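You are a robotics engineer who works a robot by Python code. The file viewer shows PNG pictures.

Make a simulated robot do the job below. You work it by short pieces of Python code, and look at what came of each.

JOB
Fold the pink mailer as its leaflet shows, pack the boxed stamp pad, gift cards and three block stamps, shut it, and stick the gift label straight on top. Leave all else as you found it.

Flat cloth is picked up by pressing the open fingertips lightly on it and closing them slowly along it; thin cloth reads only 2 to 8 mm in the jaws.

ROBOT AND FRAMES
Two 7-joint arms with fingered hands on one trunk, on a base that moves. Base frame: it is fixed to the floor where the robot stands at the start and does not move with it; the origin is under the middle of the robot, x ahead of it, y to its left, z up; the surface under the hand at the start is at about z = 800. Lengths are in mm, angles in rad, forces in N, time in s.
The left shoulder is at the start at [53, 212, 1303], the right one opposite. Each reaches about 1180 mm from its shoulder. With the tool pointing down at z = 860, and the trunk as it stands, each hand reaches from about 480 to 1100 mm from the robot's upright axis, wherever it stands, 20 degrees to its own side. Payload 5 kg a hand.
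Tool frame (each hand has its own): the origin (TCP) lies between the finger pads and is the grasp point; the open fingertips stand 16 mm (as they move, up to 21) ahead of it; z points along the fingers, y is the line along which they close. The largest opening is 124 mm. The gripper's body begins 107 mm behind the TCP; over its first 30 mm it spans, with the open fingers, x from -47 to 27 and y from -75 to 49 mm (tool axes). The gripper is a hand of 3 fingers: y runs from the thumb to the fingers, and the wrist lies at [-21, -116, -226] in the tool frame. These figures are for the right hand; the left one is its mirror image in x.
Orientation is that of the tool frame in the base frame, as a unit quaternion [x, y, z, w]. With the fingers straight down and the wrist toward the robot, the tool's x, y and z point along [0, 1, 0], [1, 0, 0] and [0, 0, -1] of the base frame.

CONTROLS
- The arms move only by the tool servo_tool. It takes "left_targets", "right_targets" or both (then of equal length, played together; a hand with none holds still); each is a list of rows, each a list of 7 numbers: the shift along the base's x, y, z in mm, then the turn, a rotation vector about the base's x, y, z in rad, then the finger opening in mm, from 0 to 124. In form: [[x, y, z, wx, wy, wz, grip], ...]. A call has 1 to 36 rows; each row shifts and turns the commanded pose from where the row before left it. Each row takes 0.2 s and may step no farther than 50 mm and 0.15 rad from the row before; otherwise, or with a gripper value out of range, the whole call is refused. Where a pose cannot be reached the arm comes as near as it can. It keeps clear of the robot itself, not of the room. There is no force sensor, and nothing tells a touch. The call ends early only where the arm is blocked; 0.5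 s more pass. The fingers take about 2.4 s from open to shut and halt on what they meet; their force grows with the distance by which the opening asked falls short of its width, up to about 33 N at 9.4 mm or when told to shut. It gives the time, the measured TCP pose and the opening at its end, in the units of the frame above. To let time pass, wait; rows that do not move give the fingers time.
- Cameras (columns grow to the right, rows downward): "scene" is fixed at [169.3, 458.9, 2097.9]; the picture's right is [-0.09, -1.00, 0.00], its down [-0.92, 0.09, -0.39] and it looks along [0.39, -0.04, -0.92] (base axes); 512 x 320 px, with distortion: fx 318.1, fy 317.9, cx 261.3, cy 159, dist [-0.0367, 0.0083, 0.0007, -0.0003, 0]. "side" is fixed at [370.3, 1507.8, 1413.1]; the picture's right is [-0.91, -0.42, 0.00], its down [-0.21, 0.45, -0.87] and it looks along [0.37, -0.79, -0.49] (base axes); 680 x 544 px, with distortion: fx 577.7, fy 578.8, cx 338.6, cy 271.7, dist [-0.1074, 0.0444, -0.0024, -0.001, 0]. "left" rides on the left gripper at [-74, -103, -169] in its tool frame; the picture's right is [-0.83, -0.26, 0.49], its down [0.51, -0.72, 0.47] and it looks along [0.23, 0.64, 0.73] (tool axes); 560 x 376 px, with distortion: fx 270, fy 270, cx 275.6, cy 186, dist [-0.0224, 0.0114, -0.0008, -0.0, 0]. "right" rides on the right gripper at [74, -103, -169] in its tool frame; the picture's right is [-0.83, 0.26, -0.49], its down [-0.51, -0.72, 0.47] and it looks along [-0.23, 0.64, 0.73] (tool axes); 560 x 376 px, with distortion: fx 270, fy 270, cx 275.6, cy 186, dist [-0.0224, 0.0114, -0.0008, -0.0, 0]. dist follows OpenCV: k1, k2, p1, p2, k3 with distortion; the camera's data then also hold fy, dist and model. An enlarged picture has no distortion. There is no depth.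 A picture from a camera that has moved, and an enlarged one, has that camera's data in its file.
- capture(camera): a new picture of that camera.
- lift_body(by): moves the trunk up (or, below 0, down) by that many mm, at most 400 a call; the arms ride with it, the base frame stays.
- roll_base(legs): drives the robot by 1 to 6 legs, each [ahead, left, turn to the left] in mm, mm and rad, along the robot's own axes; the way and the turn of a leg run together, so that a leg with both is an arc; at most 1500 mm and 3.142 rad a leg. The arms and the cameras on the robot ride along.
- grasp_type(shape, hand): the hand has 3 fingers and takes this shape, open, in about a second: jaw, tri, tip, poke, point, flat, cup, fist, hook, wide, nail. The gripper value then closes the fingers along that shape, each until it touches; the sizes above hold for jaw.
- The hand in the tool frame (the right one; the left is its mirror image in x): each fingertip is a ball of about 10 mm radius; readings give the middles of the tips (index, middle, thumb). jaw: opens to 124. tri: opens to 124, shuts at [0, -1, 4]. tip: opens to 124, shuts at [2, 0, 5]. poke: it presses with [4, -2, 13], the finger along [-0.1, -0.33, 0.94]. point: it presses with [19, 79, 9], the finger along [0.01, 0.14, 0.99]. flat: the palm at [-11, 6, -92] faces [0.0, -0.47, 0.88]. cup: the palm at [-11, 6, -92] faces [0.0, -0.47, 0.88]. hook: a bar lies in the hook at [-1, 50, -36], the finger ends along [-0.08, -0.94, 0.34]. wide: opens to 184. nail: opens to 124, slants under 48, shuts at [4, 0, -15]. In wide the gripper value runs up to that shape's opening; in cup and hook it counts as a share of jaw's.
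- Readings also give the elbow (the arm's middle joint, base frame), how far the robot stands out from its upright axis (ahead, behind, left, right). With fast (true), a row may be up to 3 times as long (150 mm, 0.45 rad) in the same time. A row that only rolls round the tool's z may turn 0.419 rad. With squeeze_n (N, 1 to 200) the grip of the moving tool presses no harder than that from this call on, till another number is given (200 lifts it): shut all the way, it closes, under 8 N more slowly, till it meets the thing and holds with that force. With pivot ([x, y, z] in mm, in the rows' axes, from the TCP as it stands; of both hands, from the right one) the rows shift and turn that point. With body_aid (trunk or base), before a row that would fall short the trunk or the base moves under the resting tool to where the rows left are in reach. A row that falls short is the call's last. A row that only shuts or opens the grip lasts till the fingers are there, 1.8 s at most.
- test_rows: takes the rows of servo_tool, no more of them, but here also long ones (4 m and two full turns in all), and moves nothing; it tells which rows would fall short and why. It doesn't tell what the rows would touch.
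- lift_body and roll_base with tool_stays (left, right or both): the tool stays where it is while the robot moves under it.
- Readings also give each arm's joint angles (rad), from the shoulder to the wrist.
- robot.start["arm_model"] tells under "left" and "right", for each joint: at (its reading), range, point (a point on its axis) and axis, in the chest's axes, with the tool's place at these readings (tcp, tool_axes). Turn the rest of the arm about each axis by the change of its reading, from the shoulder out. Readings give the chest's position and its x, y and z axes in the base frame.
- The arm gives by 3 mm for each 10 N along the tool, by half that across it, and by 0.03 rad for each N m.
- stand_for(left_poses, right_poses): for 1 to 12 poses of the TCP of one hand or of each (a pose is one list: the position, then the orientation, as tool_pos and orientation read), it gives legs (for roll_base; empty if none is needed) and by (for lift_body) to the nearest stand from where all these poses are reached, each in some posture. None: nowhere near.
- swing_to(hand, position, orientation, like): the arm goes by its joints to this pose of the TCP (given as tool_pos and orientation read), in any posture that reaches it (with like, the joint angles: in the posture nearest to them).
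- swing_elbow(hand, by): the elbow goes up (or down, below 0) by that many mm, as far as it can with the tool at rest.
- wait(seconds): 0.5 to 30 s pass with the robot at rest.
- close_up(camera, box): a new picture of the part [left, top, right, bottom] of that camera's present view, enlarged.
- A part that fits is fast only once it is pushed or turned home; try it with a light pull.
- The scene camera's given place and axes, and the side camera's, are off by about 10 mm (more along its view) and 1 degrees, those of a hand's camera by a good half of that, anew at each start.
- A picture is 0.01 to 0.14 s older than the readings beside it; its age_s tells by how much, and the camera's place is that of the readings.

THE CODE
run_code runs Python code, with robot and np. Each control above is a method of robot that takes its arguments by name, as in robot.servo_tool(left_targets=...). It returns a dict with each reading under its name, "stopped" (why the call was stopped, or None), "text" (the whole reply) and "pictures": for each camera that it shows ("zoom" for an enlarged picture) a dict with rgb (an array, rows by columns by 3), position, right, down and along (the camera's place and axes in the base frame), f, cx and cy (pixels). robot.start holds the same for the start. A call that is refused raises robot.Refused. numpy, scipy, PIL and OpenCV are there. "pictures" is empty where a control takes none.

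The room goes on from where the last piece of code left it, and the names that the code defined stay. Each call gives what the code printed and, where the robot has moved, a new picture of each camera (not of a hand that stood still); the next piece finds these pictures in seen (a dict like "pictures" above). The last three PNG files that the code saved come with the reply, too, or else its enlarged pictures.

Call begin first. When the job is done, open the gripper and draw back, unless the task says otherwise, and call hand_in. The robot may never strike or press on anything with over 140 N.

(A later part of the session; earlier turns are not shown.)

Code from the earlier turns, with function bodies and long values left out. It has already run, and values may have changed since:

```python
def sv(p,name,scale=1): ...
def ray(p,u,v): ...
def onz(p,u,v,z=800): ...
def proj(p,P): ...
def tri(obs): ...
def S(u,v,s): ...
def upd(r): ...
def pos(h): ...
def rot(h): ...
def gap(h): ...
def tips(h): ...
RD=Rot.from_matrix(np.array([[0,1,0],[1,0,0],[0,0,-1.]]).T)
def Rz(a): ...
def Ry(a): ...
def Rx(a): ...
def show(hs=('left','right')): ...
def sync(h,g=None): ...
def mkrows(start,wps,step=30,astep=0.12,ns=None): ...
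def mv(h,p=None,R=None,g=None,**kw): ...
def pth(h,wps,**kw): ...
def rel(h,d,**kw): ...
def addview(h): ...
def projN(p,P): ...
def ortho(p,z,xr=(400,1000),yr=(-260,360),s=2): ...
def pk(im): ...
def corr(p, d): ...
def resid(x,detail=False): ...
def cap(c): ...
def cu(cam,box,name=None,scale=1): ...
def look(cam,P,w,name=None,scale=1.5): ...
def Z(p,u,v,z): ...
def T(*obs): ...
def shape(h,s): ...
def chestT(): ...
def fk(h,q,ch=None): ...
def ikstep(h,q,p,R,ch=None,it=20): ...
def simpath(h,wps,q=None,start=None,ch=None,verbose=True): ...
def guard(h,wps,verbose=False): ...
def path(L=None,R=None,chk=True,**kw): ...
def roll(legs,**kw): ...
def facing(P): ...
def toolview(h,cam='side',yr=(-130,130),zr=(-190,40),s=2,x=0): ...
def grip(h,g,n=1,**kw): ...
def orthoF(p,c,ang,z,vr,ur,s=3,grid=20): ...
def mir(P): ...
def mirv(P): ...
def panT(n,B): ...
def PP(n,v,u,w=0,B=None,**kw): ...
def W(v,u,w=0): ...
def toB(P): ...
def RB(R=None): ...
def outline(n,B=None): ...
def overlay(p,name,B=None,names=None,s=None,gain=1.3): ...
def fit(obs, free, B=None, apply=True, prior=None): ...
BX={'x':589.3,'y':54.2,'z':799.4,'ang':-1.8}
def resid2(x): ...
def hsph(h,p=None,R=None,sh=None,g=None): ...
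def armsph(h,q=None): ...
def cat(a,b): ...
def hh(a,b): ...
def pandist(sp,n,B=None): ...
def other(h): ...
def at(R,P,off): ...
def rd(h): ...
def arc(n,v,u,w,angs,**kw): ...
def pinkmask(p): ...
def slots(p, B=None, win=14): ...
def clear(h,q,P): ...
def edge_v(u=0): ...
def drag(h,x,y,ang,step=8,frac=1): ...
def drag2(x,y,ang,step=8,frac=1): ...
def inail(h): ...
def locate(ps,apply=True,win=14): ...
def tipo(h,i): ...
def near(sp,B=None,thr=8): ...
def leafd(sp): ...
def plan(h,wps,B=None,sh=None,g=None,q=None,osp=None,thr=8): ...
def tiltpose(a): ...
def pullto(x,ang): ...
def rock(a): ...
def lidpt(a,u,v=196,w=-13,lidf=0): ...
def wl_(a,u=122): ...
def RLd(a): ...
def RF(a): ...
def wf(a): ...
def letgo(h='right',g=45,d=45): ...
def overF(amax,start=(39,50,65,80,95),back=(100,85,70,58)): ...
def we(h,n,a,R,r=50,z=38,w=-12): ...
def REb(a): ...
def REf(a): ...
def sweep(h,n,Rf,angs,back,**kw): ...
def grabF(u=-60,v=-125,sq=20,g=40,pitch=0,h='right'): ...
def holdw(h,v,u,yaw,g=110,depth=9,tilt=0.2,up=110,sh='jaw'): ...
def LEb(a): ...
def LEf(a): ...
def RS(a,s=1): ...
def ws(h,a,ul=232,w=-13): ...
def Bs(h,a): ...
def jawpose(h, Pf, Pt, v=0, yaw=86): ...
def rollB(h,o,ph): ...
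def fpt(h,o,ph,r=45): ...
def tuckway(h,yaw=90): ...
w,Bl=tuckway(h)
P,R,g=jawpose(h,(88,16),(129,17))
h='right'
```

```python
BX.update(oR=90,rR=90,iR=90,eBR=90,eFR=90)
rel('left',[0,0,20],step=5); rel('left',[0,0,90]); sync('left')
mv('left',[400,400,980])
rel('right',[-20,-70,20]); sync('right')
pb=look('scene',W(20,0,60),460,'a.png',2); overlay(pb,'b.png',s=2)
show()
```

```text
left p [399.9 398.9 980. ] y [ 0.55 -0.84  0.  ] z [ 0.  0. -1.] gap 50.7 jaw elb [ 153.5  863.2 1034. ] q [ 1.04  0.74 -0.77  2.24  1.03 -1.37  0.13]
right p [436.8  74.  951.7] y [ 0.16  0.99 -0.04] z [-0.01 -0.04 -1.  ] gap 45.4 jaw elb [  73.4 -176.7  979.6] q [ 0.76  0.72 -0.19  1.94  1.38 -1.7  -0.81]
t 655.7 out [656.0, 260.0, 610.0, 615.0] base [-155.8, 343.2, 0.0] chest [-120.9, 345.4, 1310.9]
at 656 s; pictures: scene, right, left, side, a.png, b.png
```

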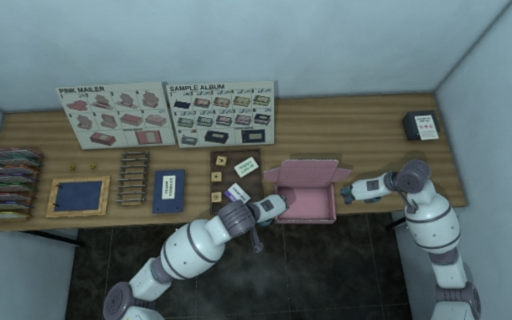

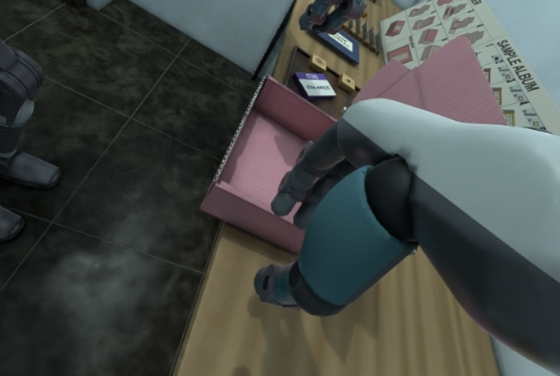

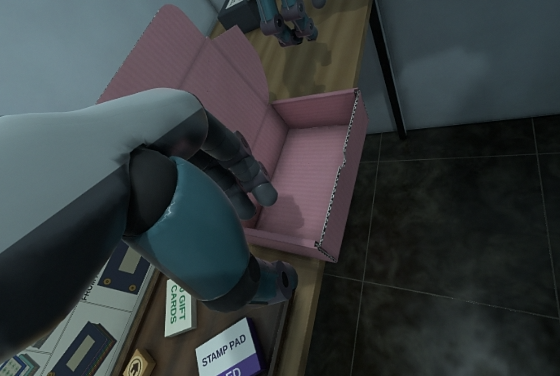

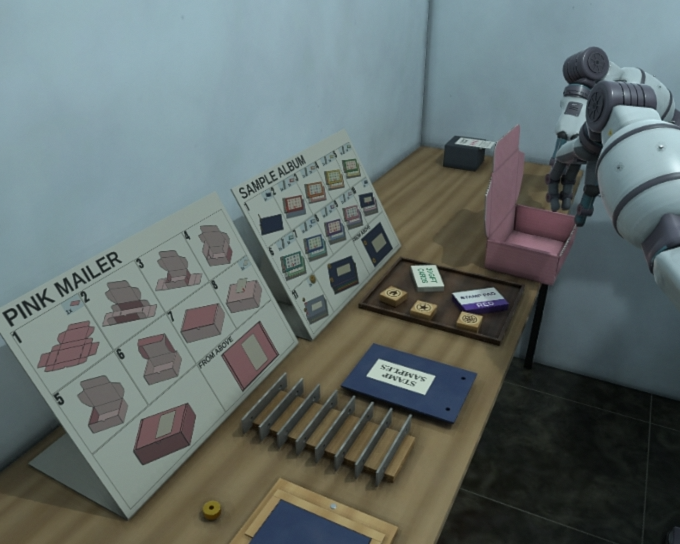

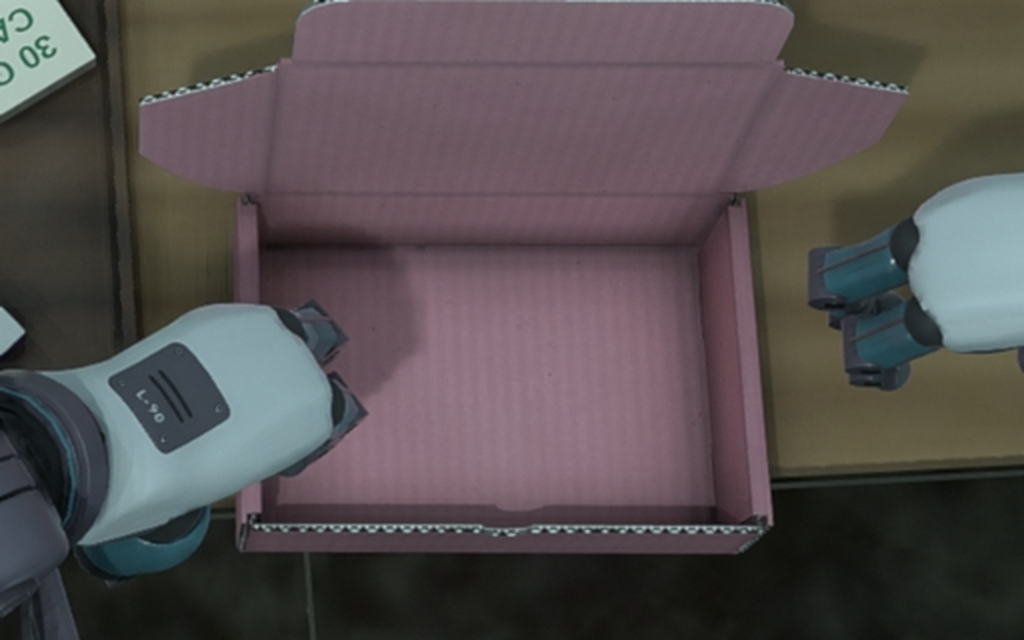

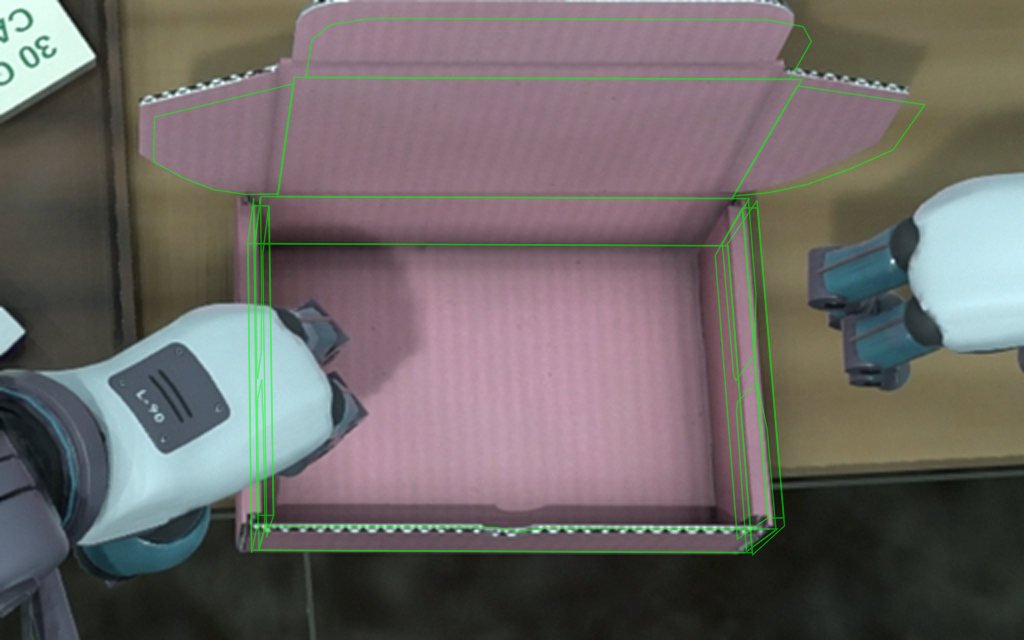

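```python
r=fit([(pb,240,550,'base',-75,117),(pb,738,553,'base',-75,-117),(pb,140,103,'fL',258.5,163),(pb,908,92,'fR',258.5,-163),(pb,277,69,'fL',279,104.7),(pb,785,71,'fR',279,-104.7),(pb,700,247,'base',74,-106),(pb,266,245,'base',74,106),(pb,735,192,'B',141,-105),(pb,265,192,'B',141,105)],['x','y','ang','B','lid','fL','fR'])
overlay(pb,'b.png',s=2)
h='right'
Rg=RB(RD)
plan(h,[(W(-76,-40,130),Rg,40)])
grabF(u=-40,v=-120,sq=20)
rd(h)
```

```text
{'x': 468.9, 'y': 256.2, 'ang': -5.3, 'B': 86.1, 'lid': 0.2, 'fL': 6.9, 'fR': -0.6} res [-0.5  0.5  3.   1.   1.7 -0.2  2.1 -0.3  2.5 -0.2  0.2  0.4 -1.  -0.6 -3.3 -1.2 -5.9  1.   1.2 -0.5]
0 [390. 223. 932.] q [ 2.4  0.1 -1.9  0.6]     {}
0 [389. 223. 907.] q [ 2.4  0.  -1.8  0.6]     {}
1 [389. 223. 852.] q [ 2.3 -0.  -1.7  0.6]     {}
0.0 [[7.9, 5.7, 4.1], [-15.5, 7.4, 5.4], [0.0, -10.5, 3.4]]
[388.9 223.5 851.9] [389.5 224.3 853.1] [-0.005, 0.006, -0.002] [[7.9, 5.7, 4.1], [-15.5, 7.4, 5.4], [0.0, -10.5, 3.4]] 0.0
at 662 s; pictures: scene, right, side, b.png
```

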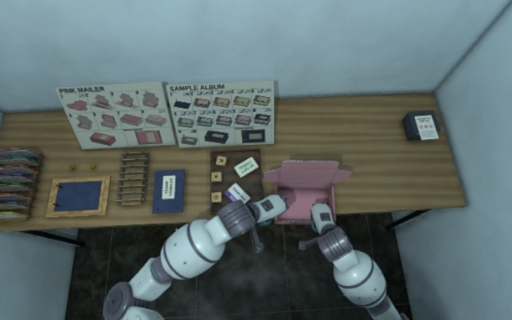

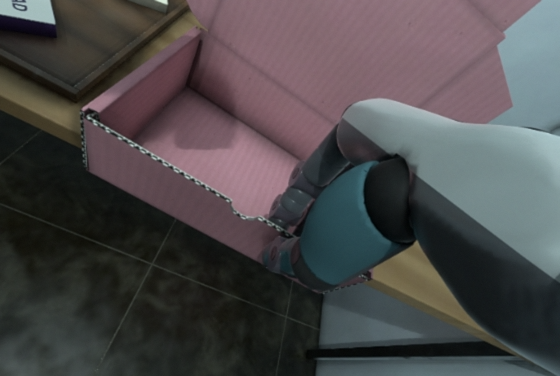

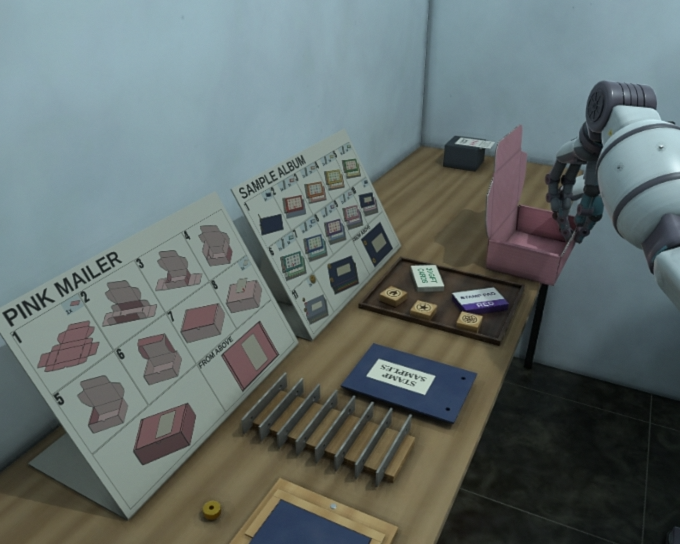

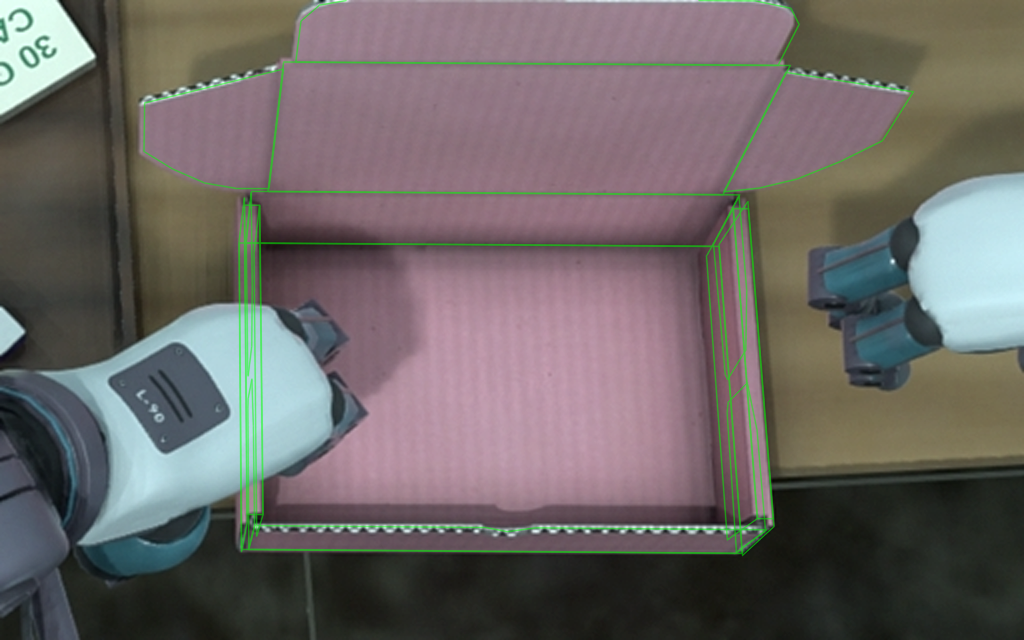

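```python
h='right'
drag(h,555,195,0,step=10)
letgo(h,45,60)
mv(h,[400,60,980],RD); sync(h)
pb=look('scene',W(20,0,80),480,'a.png',2); overlay(pb,'b.png',s=2)
ps=look('side',W(40,0,130),420,'c.png',1.5); overlay(ps,'c.png',s=1.5)
```

```text
err right [ 1.9  -1.    3.16] [-0.01 -0.   -0.  ]
at 669 s; pictures: scene, right, side, a.png, b.png, c.png
```

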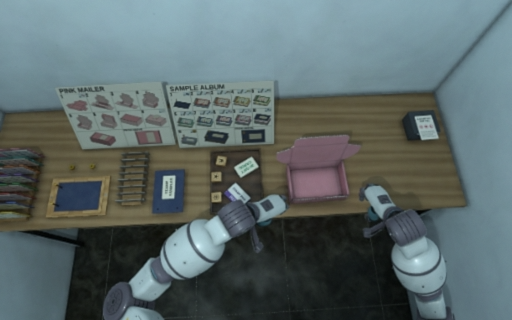

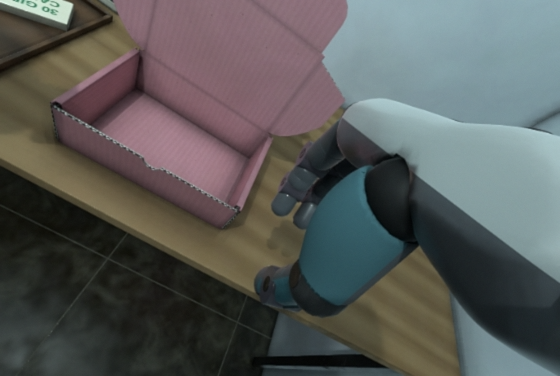

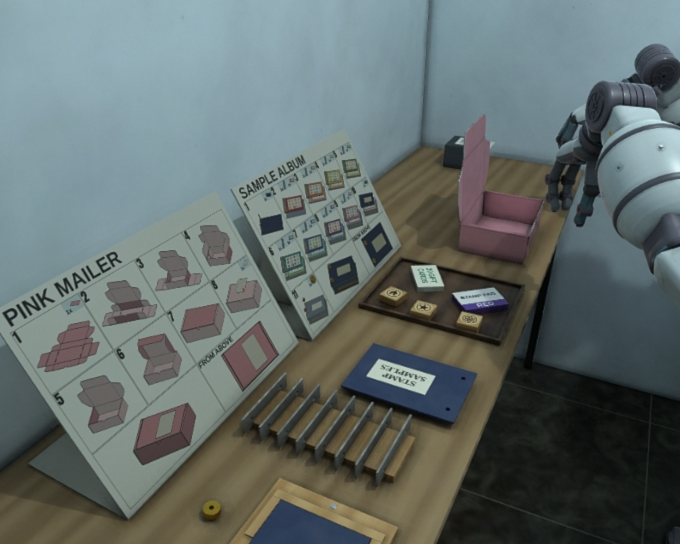

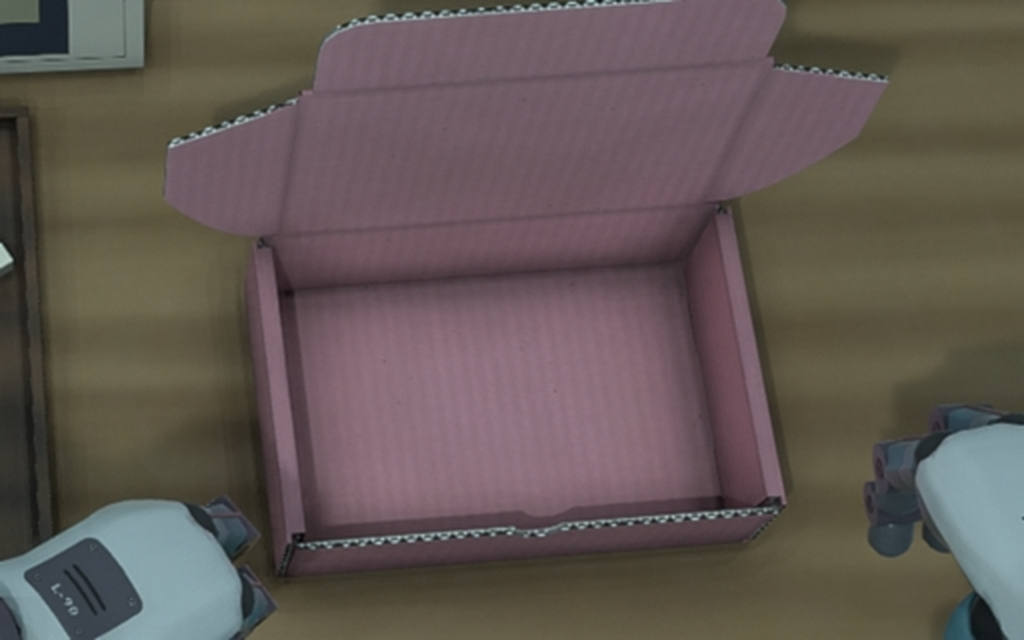

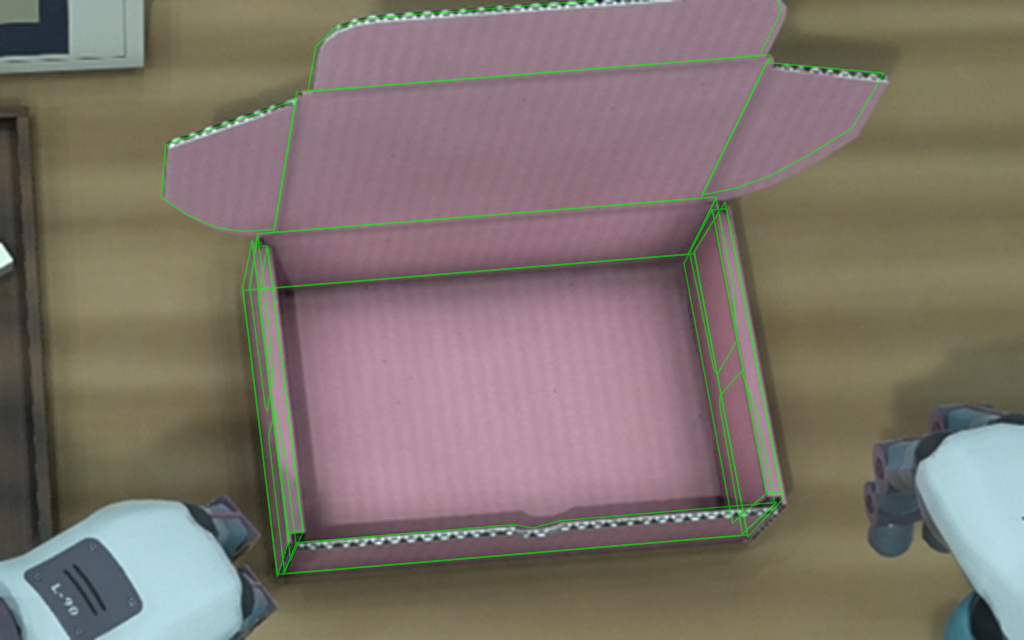

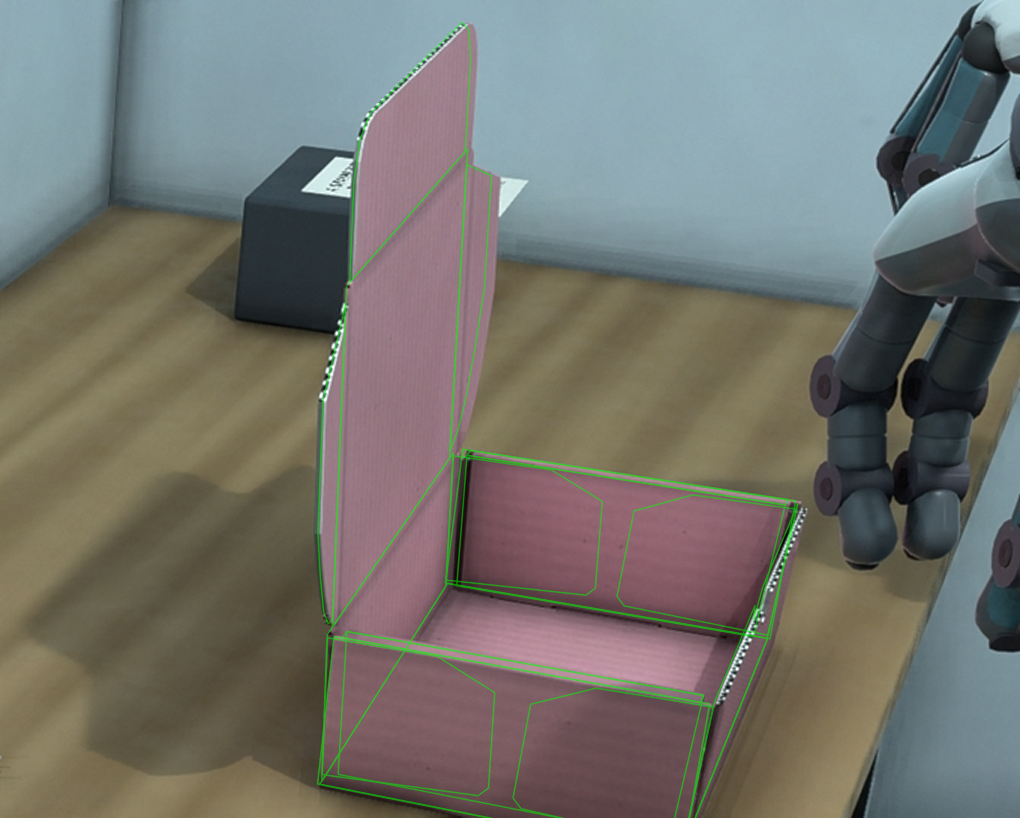

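```python
r=fit([(pb,277,575,'base',-75,117),(pb,748,541,'base',-75,-117),(pb,168,146,'fL',258.5,163),(pb,888,79,'fR',258.5,-163),(pb,298,99,'fL',279,104.7),(pb,773,65,'fR',279,-104.7),(pb,684,262,'base',73,-106),(pb,281,290,'base',73,106),(ps,322,400,'fL',258.5,163),(ps,349,283,'lid',286,105),(ps,470,150,'lid',286,-105),(ps,319,785,'base',75,117),(ps,499,177,'fR',258.5,-163)],['x','y','ang','B','lid','fL','fR'])
p=cu('side',[0,190,310,520],'a.png',2)
p=cu('side',[350,245,540,350],'b.png',2)
```

```text
{'x': 553.4, 'y': 192.9, 'ang': -0.6, 'B': 78.3, 'lid': 11.1, 'fL': 8.9, 'fR': 1.5} res [ 0.3  0.7  2.6  0.3  1.7 -0.8  1.2  0.   1.8 -0.6 -0.   0.1 -1.3 -0.4 -6.6  0.2  0.3  0.6 -1.   1.1  1.2 -0.4 -0.1 -1.4 -0.2 -0.4]
at 669 s; pictures: a.png, b.png
```

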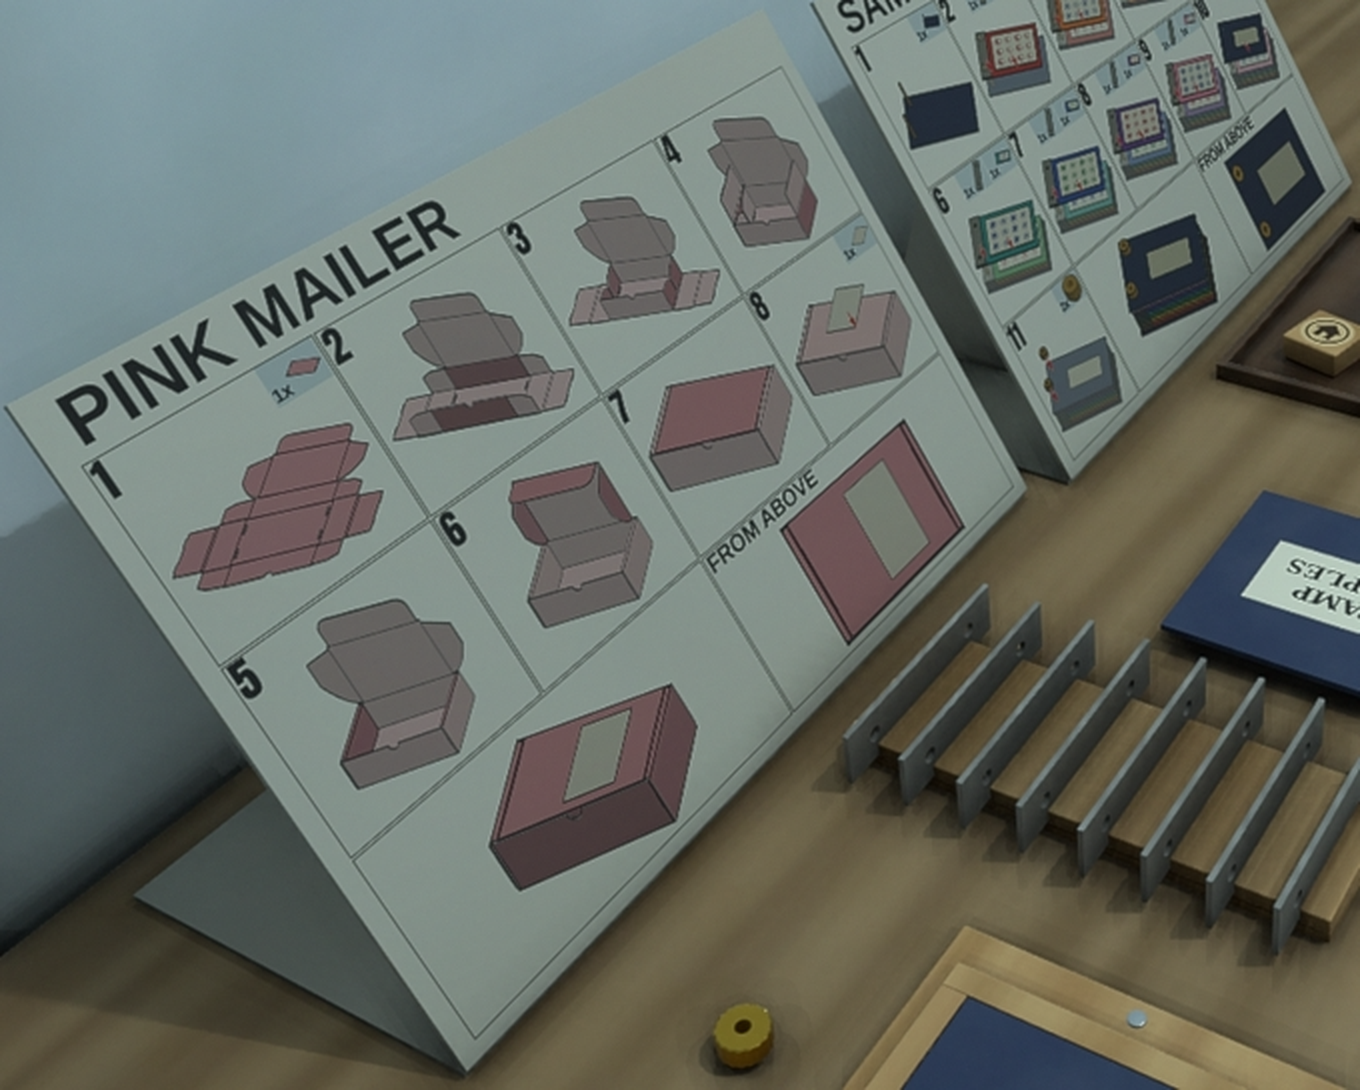

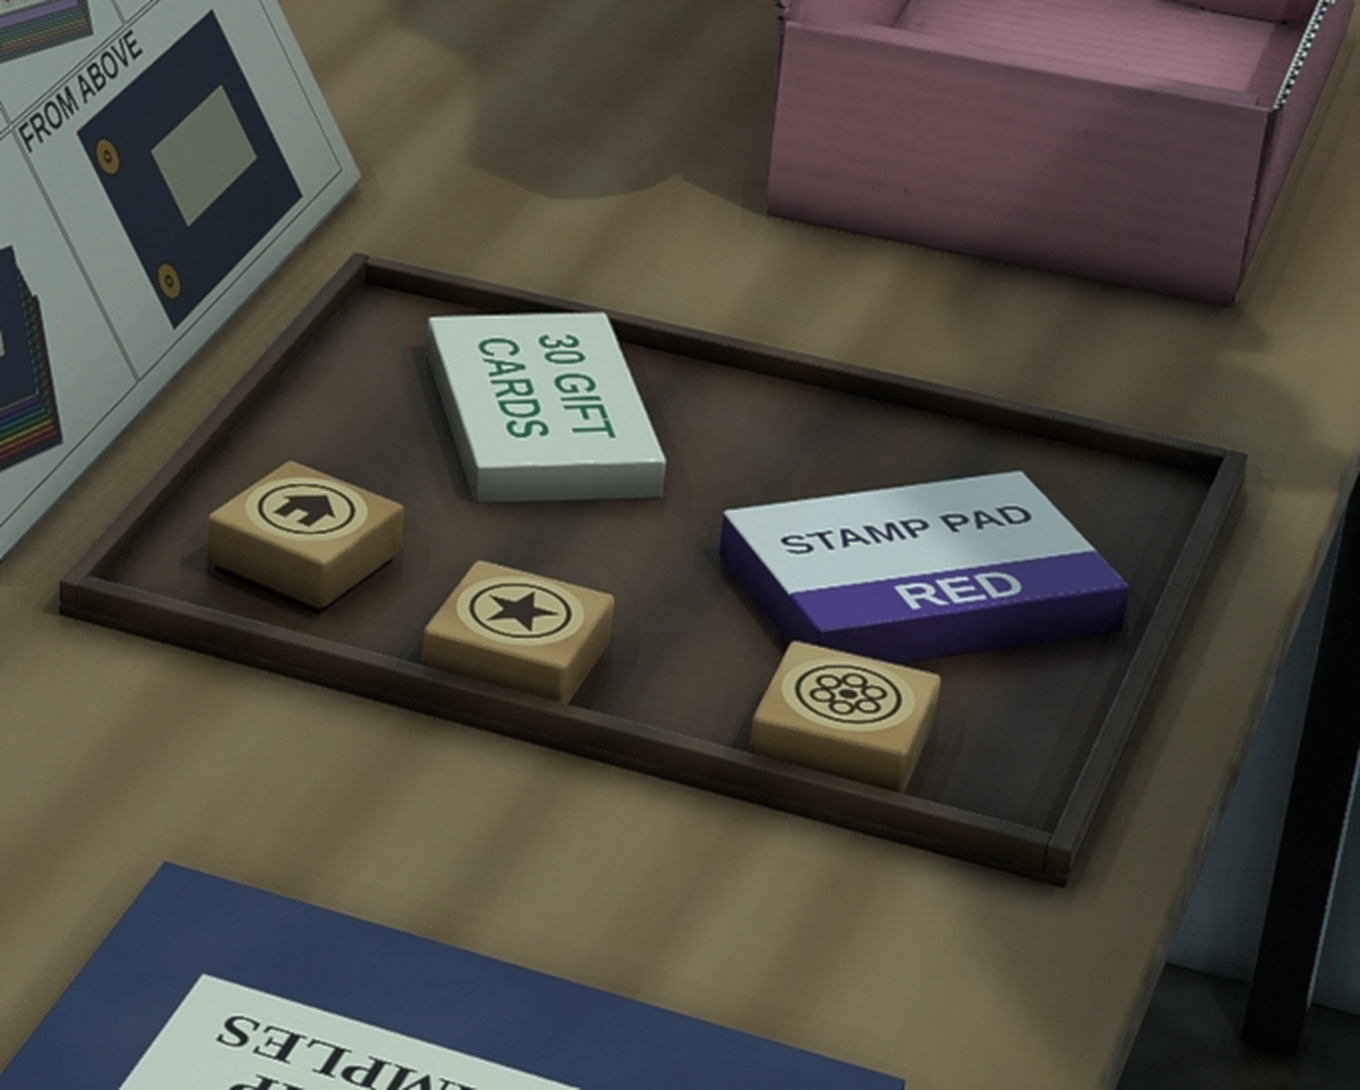

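```python
BX.update(B=87,lid=0,F=87)
r=fit([(pb,277,575,'base',-75,117),(pb,748,541,'base',-75,-117),(pb,168,146,'fL',258.5,163),(pb,888,79,'fR',258.5,-163),(pb,298,99,'fL',279,104.7),(pb,773,65,'fR',279,-104.7),(pb,684,262,'base',73,-106),(ps,322,400,'fL',258.5,163),(ps,349,283,'lid',286,105),(ps,470,150,'lid',286,-105),(ps,319,785,'base',75,117),(ps,499,177,'fR',258.5,-163)],['x','y','ang','lid','fL','fR'])
from scipy.spatial.transform import Rotation as Rot
def jaw2(h,Ic,Tc,a,fx=8.0):
    # index (or other finger, x offset fx for right hand) tip centre Ic, thumb centre Tc, approach dir a
    s=1 if h=='right' else -1
    d=np.array(Ic)-np.array(Tc); D=np.linalg.norm(d); g=np.sqrt(max(D*D-fx*fx,1))-20.5
    e=np.array([s*fx,g+20.5,0.7])
    R,_=Rot.align_vectors([d/D,np.array(a)/np.linalg.norm(a)],[e/np.linalg.norm(e),[0,0,1]],weights=[1e4,1])
    return (at(R,Tc,[0,-g/2-10.5,3.8]),R,float(max(g,0)))
def dirB(v,u,w): return RB(Rz(0)).apply([v,u,w])
def tk(t,d=40,r=44,uf=-78,back=0):
    ps_=np.radians(np.interp(t,[0,30,105],[8,12,45]))
    Ic=PP('tuck',286+r,uf,-12-back,tuck=t); Tc=PP('lid',286-d,uf,11+back)
    return jaw2('right',Ic,Tc,dirB(np.sin(ps_),np.cos(ps_),0))
Ts=[0,15,30,45,60,75,90,105]
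Rl=RB(Rz(-60)*Ry(0.2)*RD)
for vv,uu in((-15,50),(-25,50)):
    spl=hsph('left',W(vv,uu,9),Rl,'jaw',50)
    print(vv,uu,near(spl,dict(BX,tuck=105,fR=130),25))
plan('left',[(W(-20,50,110),Rl,50),(W(-20,50,9),Rl,50)])
ql=simpath('left',[(W(-20,50,110),Rl),(W(-20,50,9),Rl)],verbose=False)[-1][0]
osp=cat(hsph('left',W(-20,50,9),Rl,'jaw',50),armsph('left',ql))
w=[tk(t) for t in Ts]; print([round(a[2]) for a in w])
P,R,g=tk(0,back=8)
q=plan('right',[(P+R.apply([0,0,-70]),R,g),(P,R,g)]+w,B=[BX,BX]+[dict(BX,tuck=t) for t in Ts],osp=osp)
```

```text
{'x': 553.4, 'y': 194.0, 'ang': -0.5, 'lid': -1.5, 'fL': 7.2, 'fR': 0.0} res [-0.6  1.   1.6  0.2  0.4 -0.8  0.4 -0.   0.8 -0.1 -0.9  0.3 -2.5 -0.5  0.6 -0.2 -1.   0.6  1.  -1.  -0.2 -0.9 -0.  -1. ]
-15 50 {'base': (-5.3, 'mid2'), 'F': (14.5, 'thumb0'), 'eFL': (14.0, 'thumb0'), 'oL': (16.9, 'thumb0'), 'rL': (8.8, 'thumb0'), 'iL': (8.0, 'thumb0'), 'table': (-3.3, 'mid2')}
-25 50 {'base': (-5.3, 'mid2'), 'F': (4.6, 'thumb0'), 'eFL': (14.0, 'thumb0'), 'oL': (16.9, 'thumb0'), 'rL': (8.8, 'thumb0'), 'iL': (8.0, 'thumb0'), 'table': (-3.3, 'mid2')}
0 [534. 244. 912.] q [ 1.7  0.9 -1.3 -0. ]     {}
1 [534. 244. 811.] q [ 1.6  0.9 -1.1 -0.1]     {'base': (-5.3, 'mid2'), 'table': (-3.3, 'mid2')}
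[66, 65, 63, 60, 54, 48, 41, 32]
0 [ 637.   41. 1017.] q [ 1.1  2.  -1.5 -0.8]  table 52   {}
1 [ 645.  110. 1014.] q [ 1.1  2.  -1.4 -0.9]  table 45   {'tuck': (5.5, 'index1')}
2 [ 645.  110. 1014.] q [ 1.1  2.  -1.5 -1. ]  table 42   {'lid': (1.2, 'thumb2'), 'tuck': (-2.9, 'index1')}
3 [ 639.  110. 1016.] q [ 1.1  2.  -1.6 -1.2]  table 39   {'lid': (1.2, 'thumb2'), 'tuck': (-2.7, 'index1')}
4 [ 633.  110. 1016.] q [ 1.   2.1 -1.6 -1.3]  table 34   {'lid': (1.2, 'thumb2'), 'tuck': (-2.2, 'index1')}
5 [ 627.  110. 1015.] q [ 1.1  2.1 -1.6 -1.4]  table 25   {'lid': (1.2, 'thumb2'), 'tuck': (-2.2, 'index1')}
6 [ 622.  110. 1012.] q [ 1.1  2.1 -1.6 -1.6]  table 11   {'lid': (1.3, 'thumb2'), 'tuck': (-2.2, 'index1')}
7 [ 617.  110. 1007.] q [ 1.1  2.1 -1.7 -1.7]  table -8   {'lid': (1.5, 'thumb2'), 'tuck': (-1.9, 'index1'), 'table': (3.6, 'wrist')}
8 [ 614.  110. 1002.] q [ 1.   2.2 -1.8 -1.9]  table -28   {'lid': (1.7, 'thumb2'), 'tuck': (-1.0, 'index1'), 'table': (-19.7, 'wrist')}
9 [612. 110. 996.] q [ 0.9  2.2 -1.9 -2. ]  table -49   {'lid': (2.1, 'thumb2'), 'tuck': (-0.5, 'index2'), 'table': (-42.6, 'wrist')}
at 669 s; pictures: none, as the robot has not moved
```

```python
def tkp(t,r=38,uf=-78,psi=12,g=0,lag=0,B=None):
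    B=B or BX
    C=PP('tuck',286+r,uf,-1,B=B,tuck=t)
    tt=t-lag
    C0=PP('tuck',286+r,uf,-1,B=B,tuck=tt)
    ex=PP('tuck',287+r,uf,-1,B=B,tuck=tt)-C0; ey=PP('tuck',286+r,uf,-2,B=B,tuck=tt)-C0; ez=np.cross(ex,ey)
    R=Rot.from_matrix(np.stack([ex,ey,ez],1))*Rot.from_euler('y',-psi,degrees=True)
    return (C-R.apply([0,-1,4.5]),R,g)
for psi in (5,15):
    P,R,_=tkp(0,psi=psi); print(R.apply([0,0,1]),R.apply([0,1,0]))
    w=[tkp(t,psi=psi,lag=max(0,(t-60)*0.2)) for t in Ts]
    q=plan('right',[(P+R.apply([0,0,-70]),R,36),(P,R,36)]+w,B=[BX,BX]+[dict(BX,tuck=t) for t in Ts],osp=osp)
print(robot.start['arm_model']['right'])
```

```text
[ 0.    1.   -0.09] [ 1.   -0.01 -0.08]
0 [ 646.   41. 1058.] q [ 1.4  1.3 -1.5  0.4]     {}
1 [ 646.  111. 1052.] q [ 1.5  1.3 -1.5  0.5]     {}
2 [ 646.  111. 1052.] q [ 1.5  1.3 -1.5  0.5]     {'tuck': (-4.0, 'thumb2')}
3 [ 636.  111. 1052.] q [ 1.5  1.4 -1.4  0.2]     {'tuck': (-4.0, 'thumb2')}
4 [ 627.  111. 1049.] q [ 1.5  1.5 -1.4 -0.1]     {'tuck': (-4.0, 'thumb2')}
5 [ 618.  111. 1044.] q [ 1.4  1.6 -1.5 -0.4]     {'tuck': (-4.0, 'thumb2')}
6 [ 611.  111. 1037.] q [ 1.3  1.8 -1.6 -0.7]     {'tuck': (-4.0, 'thumb2')}
7 [ 606.  111. 1028.] q [ 1.2  1.8 -1.7 -0.9]  table 49   {'tuck': (-4.3, 'mid2')}
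8 [ 603.  111. 1018.] q [ 1.1  1.9 -1.8 -1.1]  table 38   {'tuck': (-5.2, 'mid2')}
9 [ 603.  111. 1008.] q [ 0.9  1.9 -1.9 -1.4]  table 27   {'tuck': (-6.1, 'mid2')}
[-0.01  0.97 -0.26] [ 1.   -0.01 -0.08]
0 [ 647.   43. 1070.] q [ 1.5  1.2 -1.6  0.4]     {}
1 [ 646.  111. 1052.] q [ 1.5  1.2 -1.5  0.5]     {}
2 [ 646.  111. 1052.] q [ 1.5  1.2 -1.5  0.5]     {'tuck': (-4.0, 'thumb2')}
3 [ 636.  111. 1052.] q [ 1.6  1.3 -1.4  0.2]     {'tuck': (-4.0, 'thumb2')}
4 [ 626.  111. 1050.] q [ 1.6  1.4 -1.4 -0.1]     {'tuck': (-4.0, 'thumb2')}
5 [ 617.  111. 1045.] q [ 1.5  1.5 -1.4 -0.4]     {'tuck': (-4.0, 'thumb2')}
6 [ 610.  111. 1037.] q [ 1.4  1.7 -1.5 -0.7]     {'tuck': (-4.0, 'thumb2')}
7 [ 605.  111. 1028.] q [ 1.3  1.8 -1.6 -1. ]  table 54   {'tuck': (-4.3, 'mid2')}
8 [ 603.  111. 1019.] q [ 1.2  1.9 -1.7 -1.2]  table 39   {'tuck': (-5.1, 'mid2')}
9 [ 603.  111. 1008.] q [ 1.1  1.9 -1.8 -1.4]  table 26   {'tuck': (-5.9, 'mid2')}
{'at': [0.91926, 0.28746, -0.16493, 2.16543, 0.29583, -2.00887, 0.32533], 'range': [[-1.15192, 2.96706], [-0.40143, 2.56563], [-2.56563, 2.56563], [0.03491, 2.51327], [-2.86234, 2.86234], [-2.00713, 2.00713], [-3.00197, 3.00197]], 'point': [[20.0, -128.0, 0.0], [20.0, -211.7, 0.0], [129.4, -252.4, -83.5], [407.6, -341.7, -251.0], [457.0, -306.1, -118.6], [486.7, -219.3, 167.3], [533.3, -219.3, 138.0]], 'axis': [[0.0, -1.0, 0.0], [-0.6064, 0.0, -0.7952], [0.7625, -0.2836, -0.5815], [-0.1229, -0.9459, 0.3001], [0.0989, 0.2893, 0.9521], [0.1704, -0.9476, 0.2702], [0.8458, 0.0, -0.5334]], 'slides': [False, False, False, False, False, False, False], 'tcp': [675.0, -197.9, -2.5], 'tool_axes': [[0.0001, 1.0, 0.0002], [0.9351, -0.0002, 0.3545], [0.3545, 0.0002, -0.9351]]}
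at 669 s; pictures: none, as the robot has not moved
```

```python
holdw('left',-17,48,-60,g=50,depth=9,up=120)
h='right'
P,R,_=tkp(0,psi=15)
Pa=P+R.apply([0,0,-80])
plan(h,[(np.array([480,30,1070.]),Rz(40)*Ry(-40)*RD,36),(Pa,R,36)],thr=30)
pth(h,[(np.array([480,30,1070.]),Rz(40)*Ry(-40)*RD,36),(Pa,R,36)]); sync(h,36); rd(h)
pb=look('scene',W(60,-20,180),480,'a.png',2); overlay(pb,'a.png',s=2)
ps=look('side',W(40,0,150),420,'c.png',1.5); overlay(ps,'c.png',s=1.5)
```

```text
0 [537. 242. 826.] q [ 1.6  0.9 -1.2 -0.1]     {'base': (9.7, 'mid2'), 'rL': (13.2, 'thumb1'), 'iL': (12.0, 'thumb1'), 'table': (11.7, 'mid2')}
1 [537. 242. 810.] q [ 1.6  0.9 -1.1 -0.1]     {'base': (-6.8, 'mid2'), 'F': (12.4, 'thumb0'), 'rL': (10.8, 'thumb0'), 'iL': (9.8, 'thumb0'), 'table': (-4.8, 'mid2')}
  err left [ 0.54 -0.82  3.4 ] [-0.  0. -0.]
  err left [ 0.04 -1.32  9.4 ] [-0.01  0.   -0.  ]
[536.9 242.1 809.5] [536.9 240.8 818.9] [-0.008, 0.001, -0.0] [[-8.6, 34.8, 4.9], [15.3, 33.7, 3.7], [0.7, -35.7, 3.8]] 50.3
0 [ 480.   30. 1070.] q [ 2.1  1.4 -1.1 -0.5]     {}
1 [ 647.   33. 1073.] q [ 1.4  1.5 -1.3  0.5]     {}
  err right [-2.24  1.75  2.5 ] [-0.   -0.    0.01]
[ 645.1   35.2 1075.5] [ 645.1   35.2 1075.5] [0.0, 0.0, 0.0] [[8.8, 27.1, 5.0], [-15.2, 27.6, 5.3], [0.2, -28.6, 3.1]] 37.5
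at 679 s; pictures: scene, right, left, side, a.png, c.png
```

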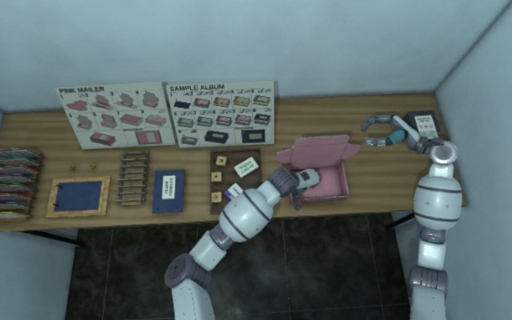

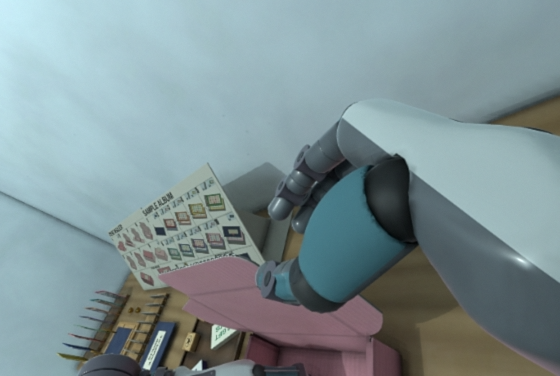

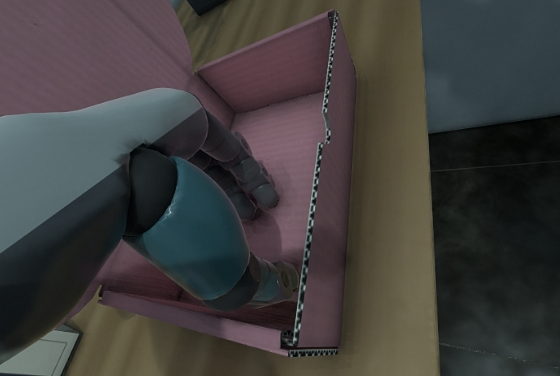

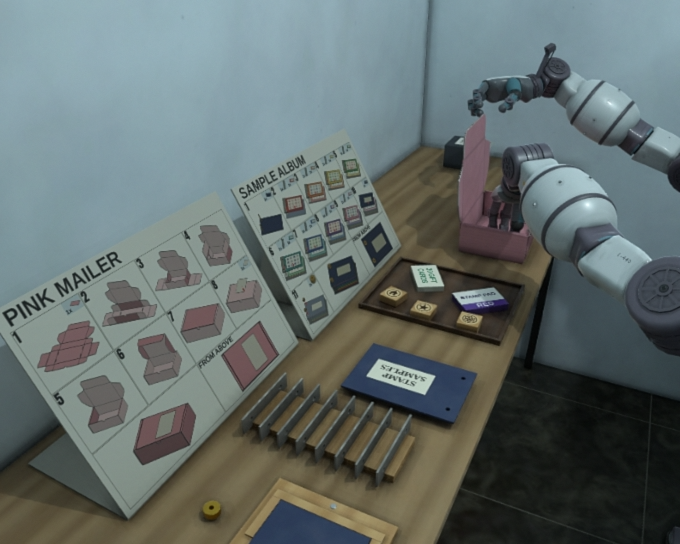

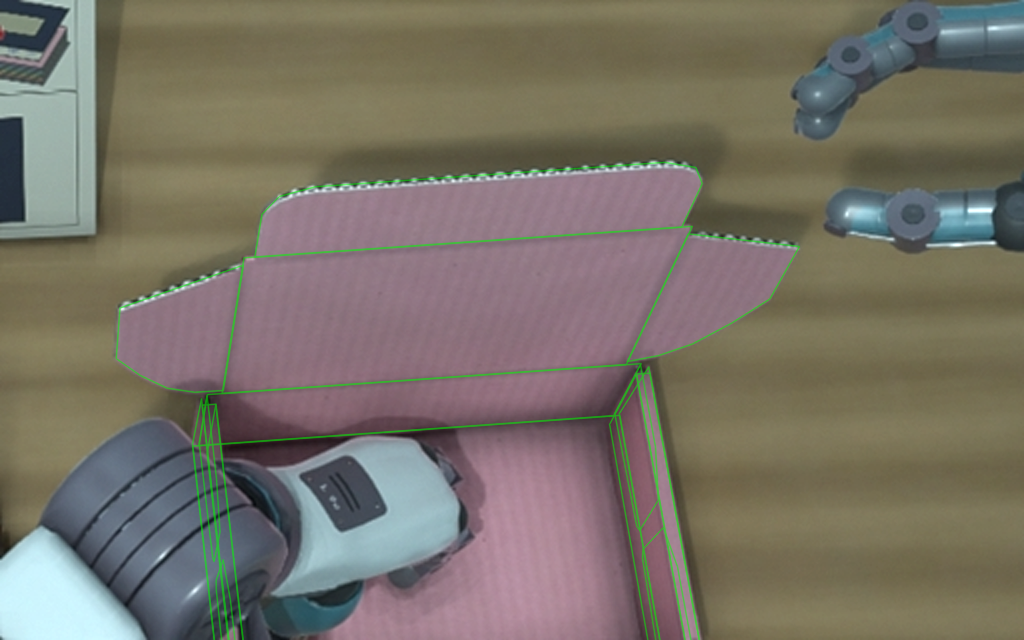

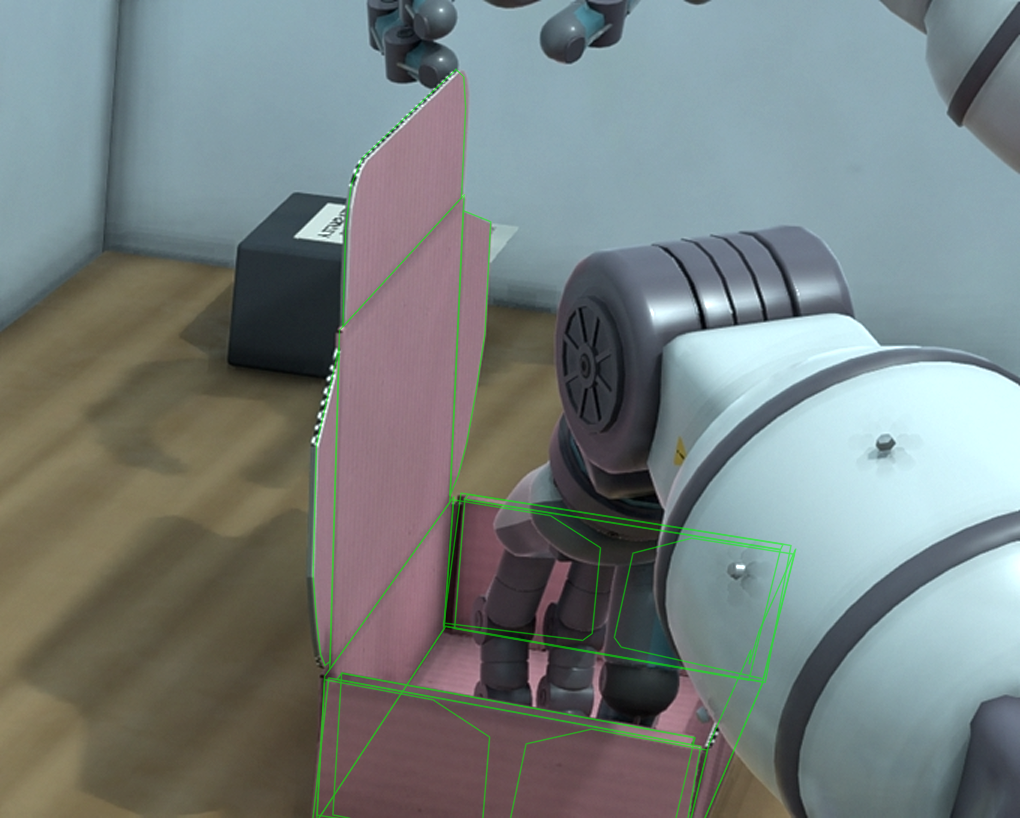

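```python
h='right'
P,R,_=tkp(0,psi=15)
mv(h,P,R,36,step=12); rd(h)
print(grip(h,0,squeeze_n=30)); rd(h)
pth(h,[tkp(t,psi=15) for t in (10,20,30,40,50,60)],step=4,astep=0.08); rd(h)
ps=look('side',W(40,0,170),360,'c.png',1.5); overlay(ps,'c.png',B=dict(BX,tuck=60),s=1.5)
```

```text
[ 646.5  110.7 1052.4] [ 647.5  110.4 1052.4] [-0.001, -0.007, 0.0] [[8.8, 27.1, 5.0], [-15.2, 27.6, 5.3], [0.2, -28.6, 3.1]] 37.5
0.3
[ 646.5  110.7 1052.4] [ 647.7  110.7 1052.4] [-0.001, -0.006, -0.005] [[8.7, 4.1, 4.9], [-14.7, 6.1, 4.4], [-0.4, -12.9, 3.0]] 0.3
  err right [ 1.04 -2.28  2.72] [ 0.01 -0.01 -0.  ]
[ 610.3  111.1 1037.3] [ 611.3  108.8 1040. ] [0.014, -0.006, -0.004] [[8.6, 6.0, 5.0], [-15.3, 3.3, 3.6], [2.1, -10.8, 3.8]] 0.3
at 688 s; pictures: scene, right, side, c.png
```

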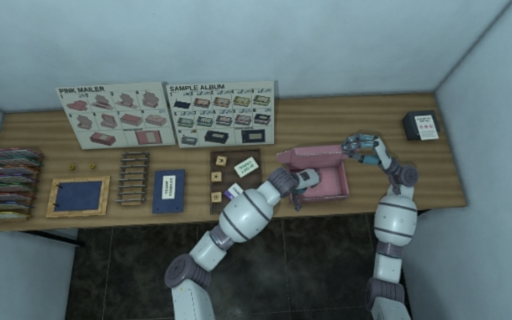

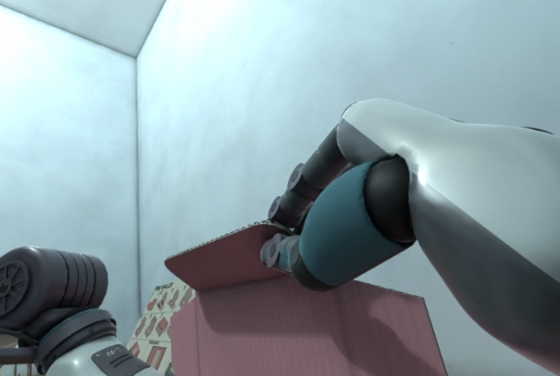

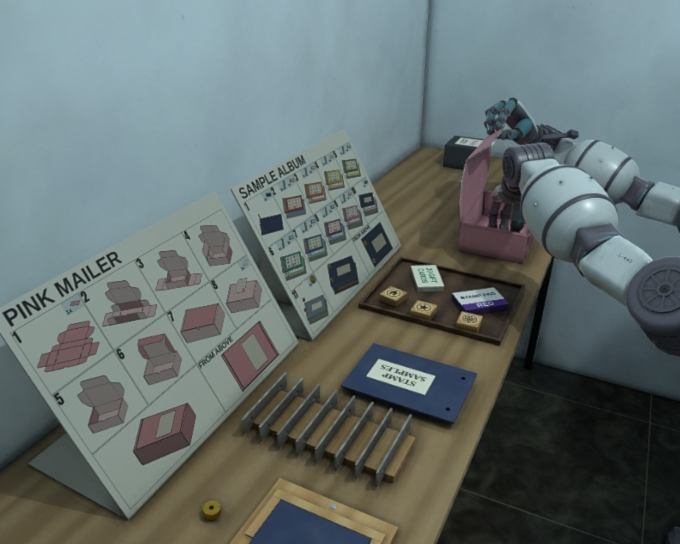

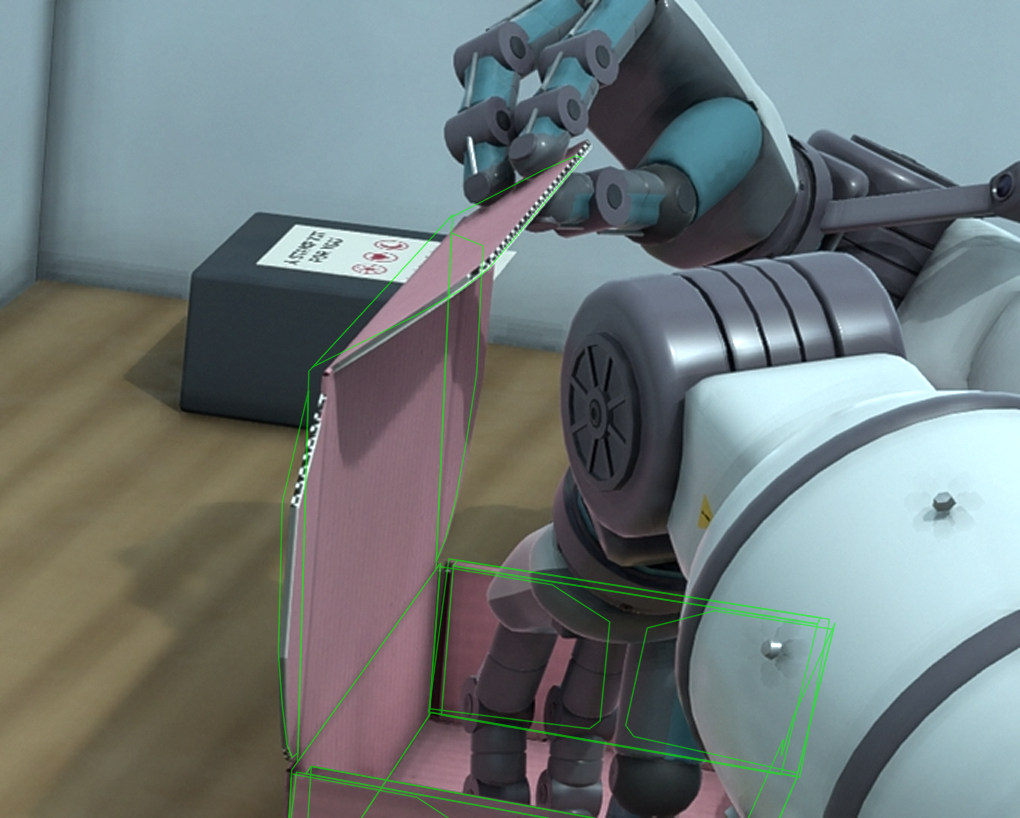

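```python
h='right'
pth(h,[tkp(t,psi=15,lag=max(0,(t-60)*0.1)) for t in (70,80,90,98,105)],step=4,astep=0.08); rd(h)
ps=look('side',W(40,0,170),360,'c.png',1.5); overlay(ps,'c.png',B=dict(BX,tuck=100,lid=1),s=1.5)
pb=look('scene',W(50,-20,200),360,'a.png',2); overlay(pb,'a.png',B=dict(BX,tuck=100,lid=1),s=2)
```

```text
[ 602.6  111.1 1008.4] [ 602.5  109.4 1010. ] [0.013, -0.005, -0.004] [[9.6, 4.6, 5.1], [-15.0, 6.3, 5.1], [0.0, -11.0, 2.9]] 0.3
at 691 s; pictures: scene, right, side, c.png, a.png
```

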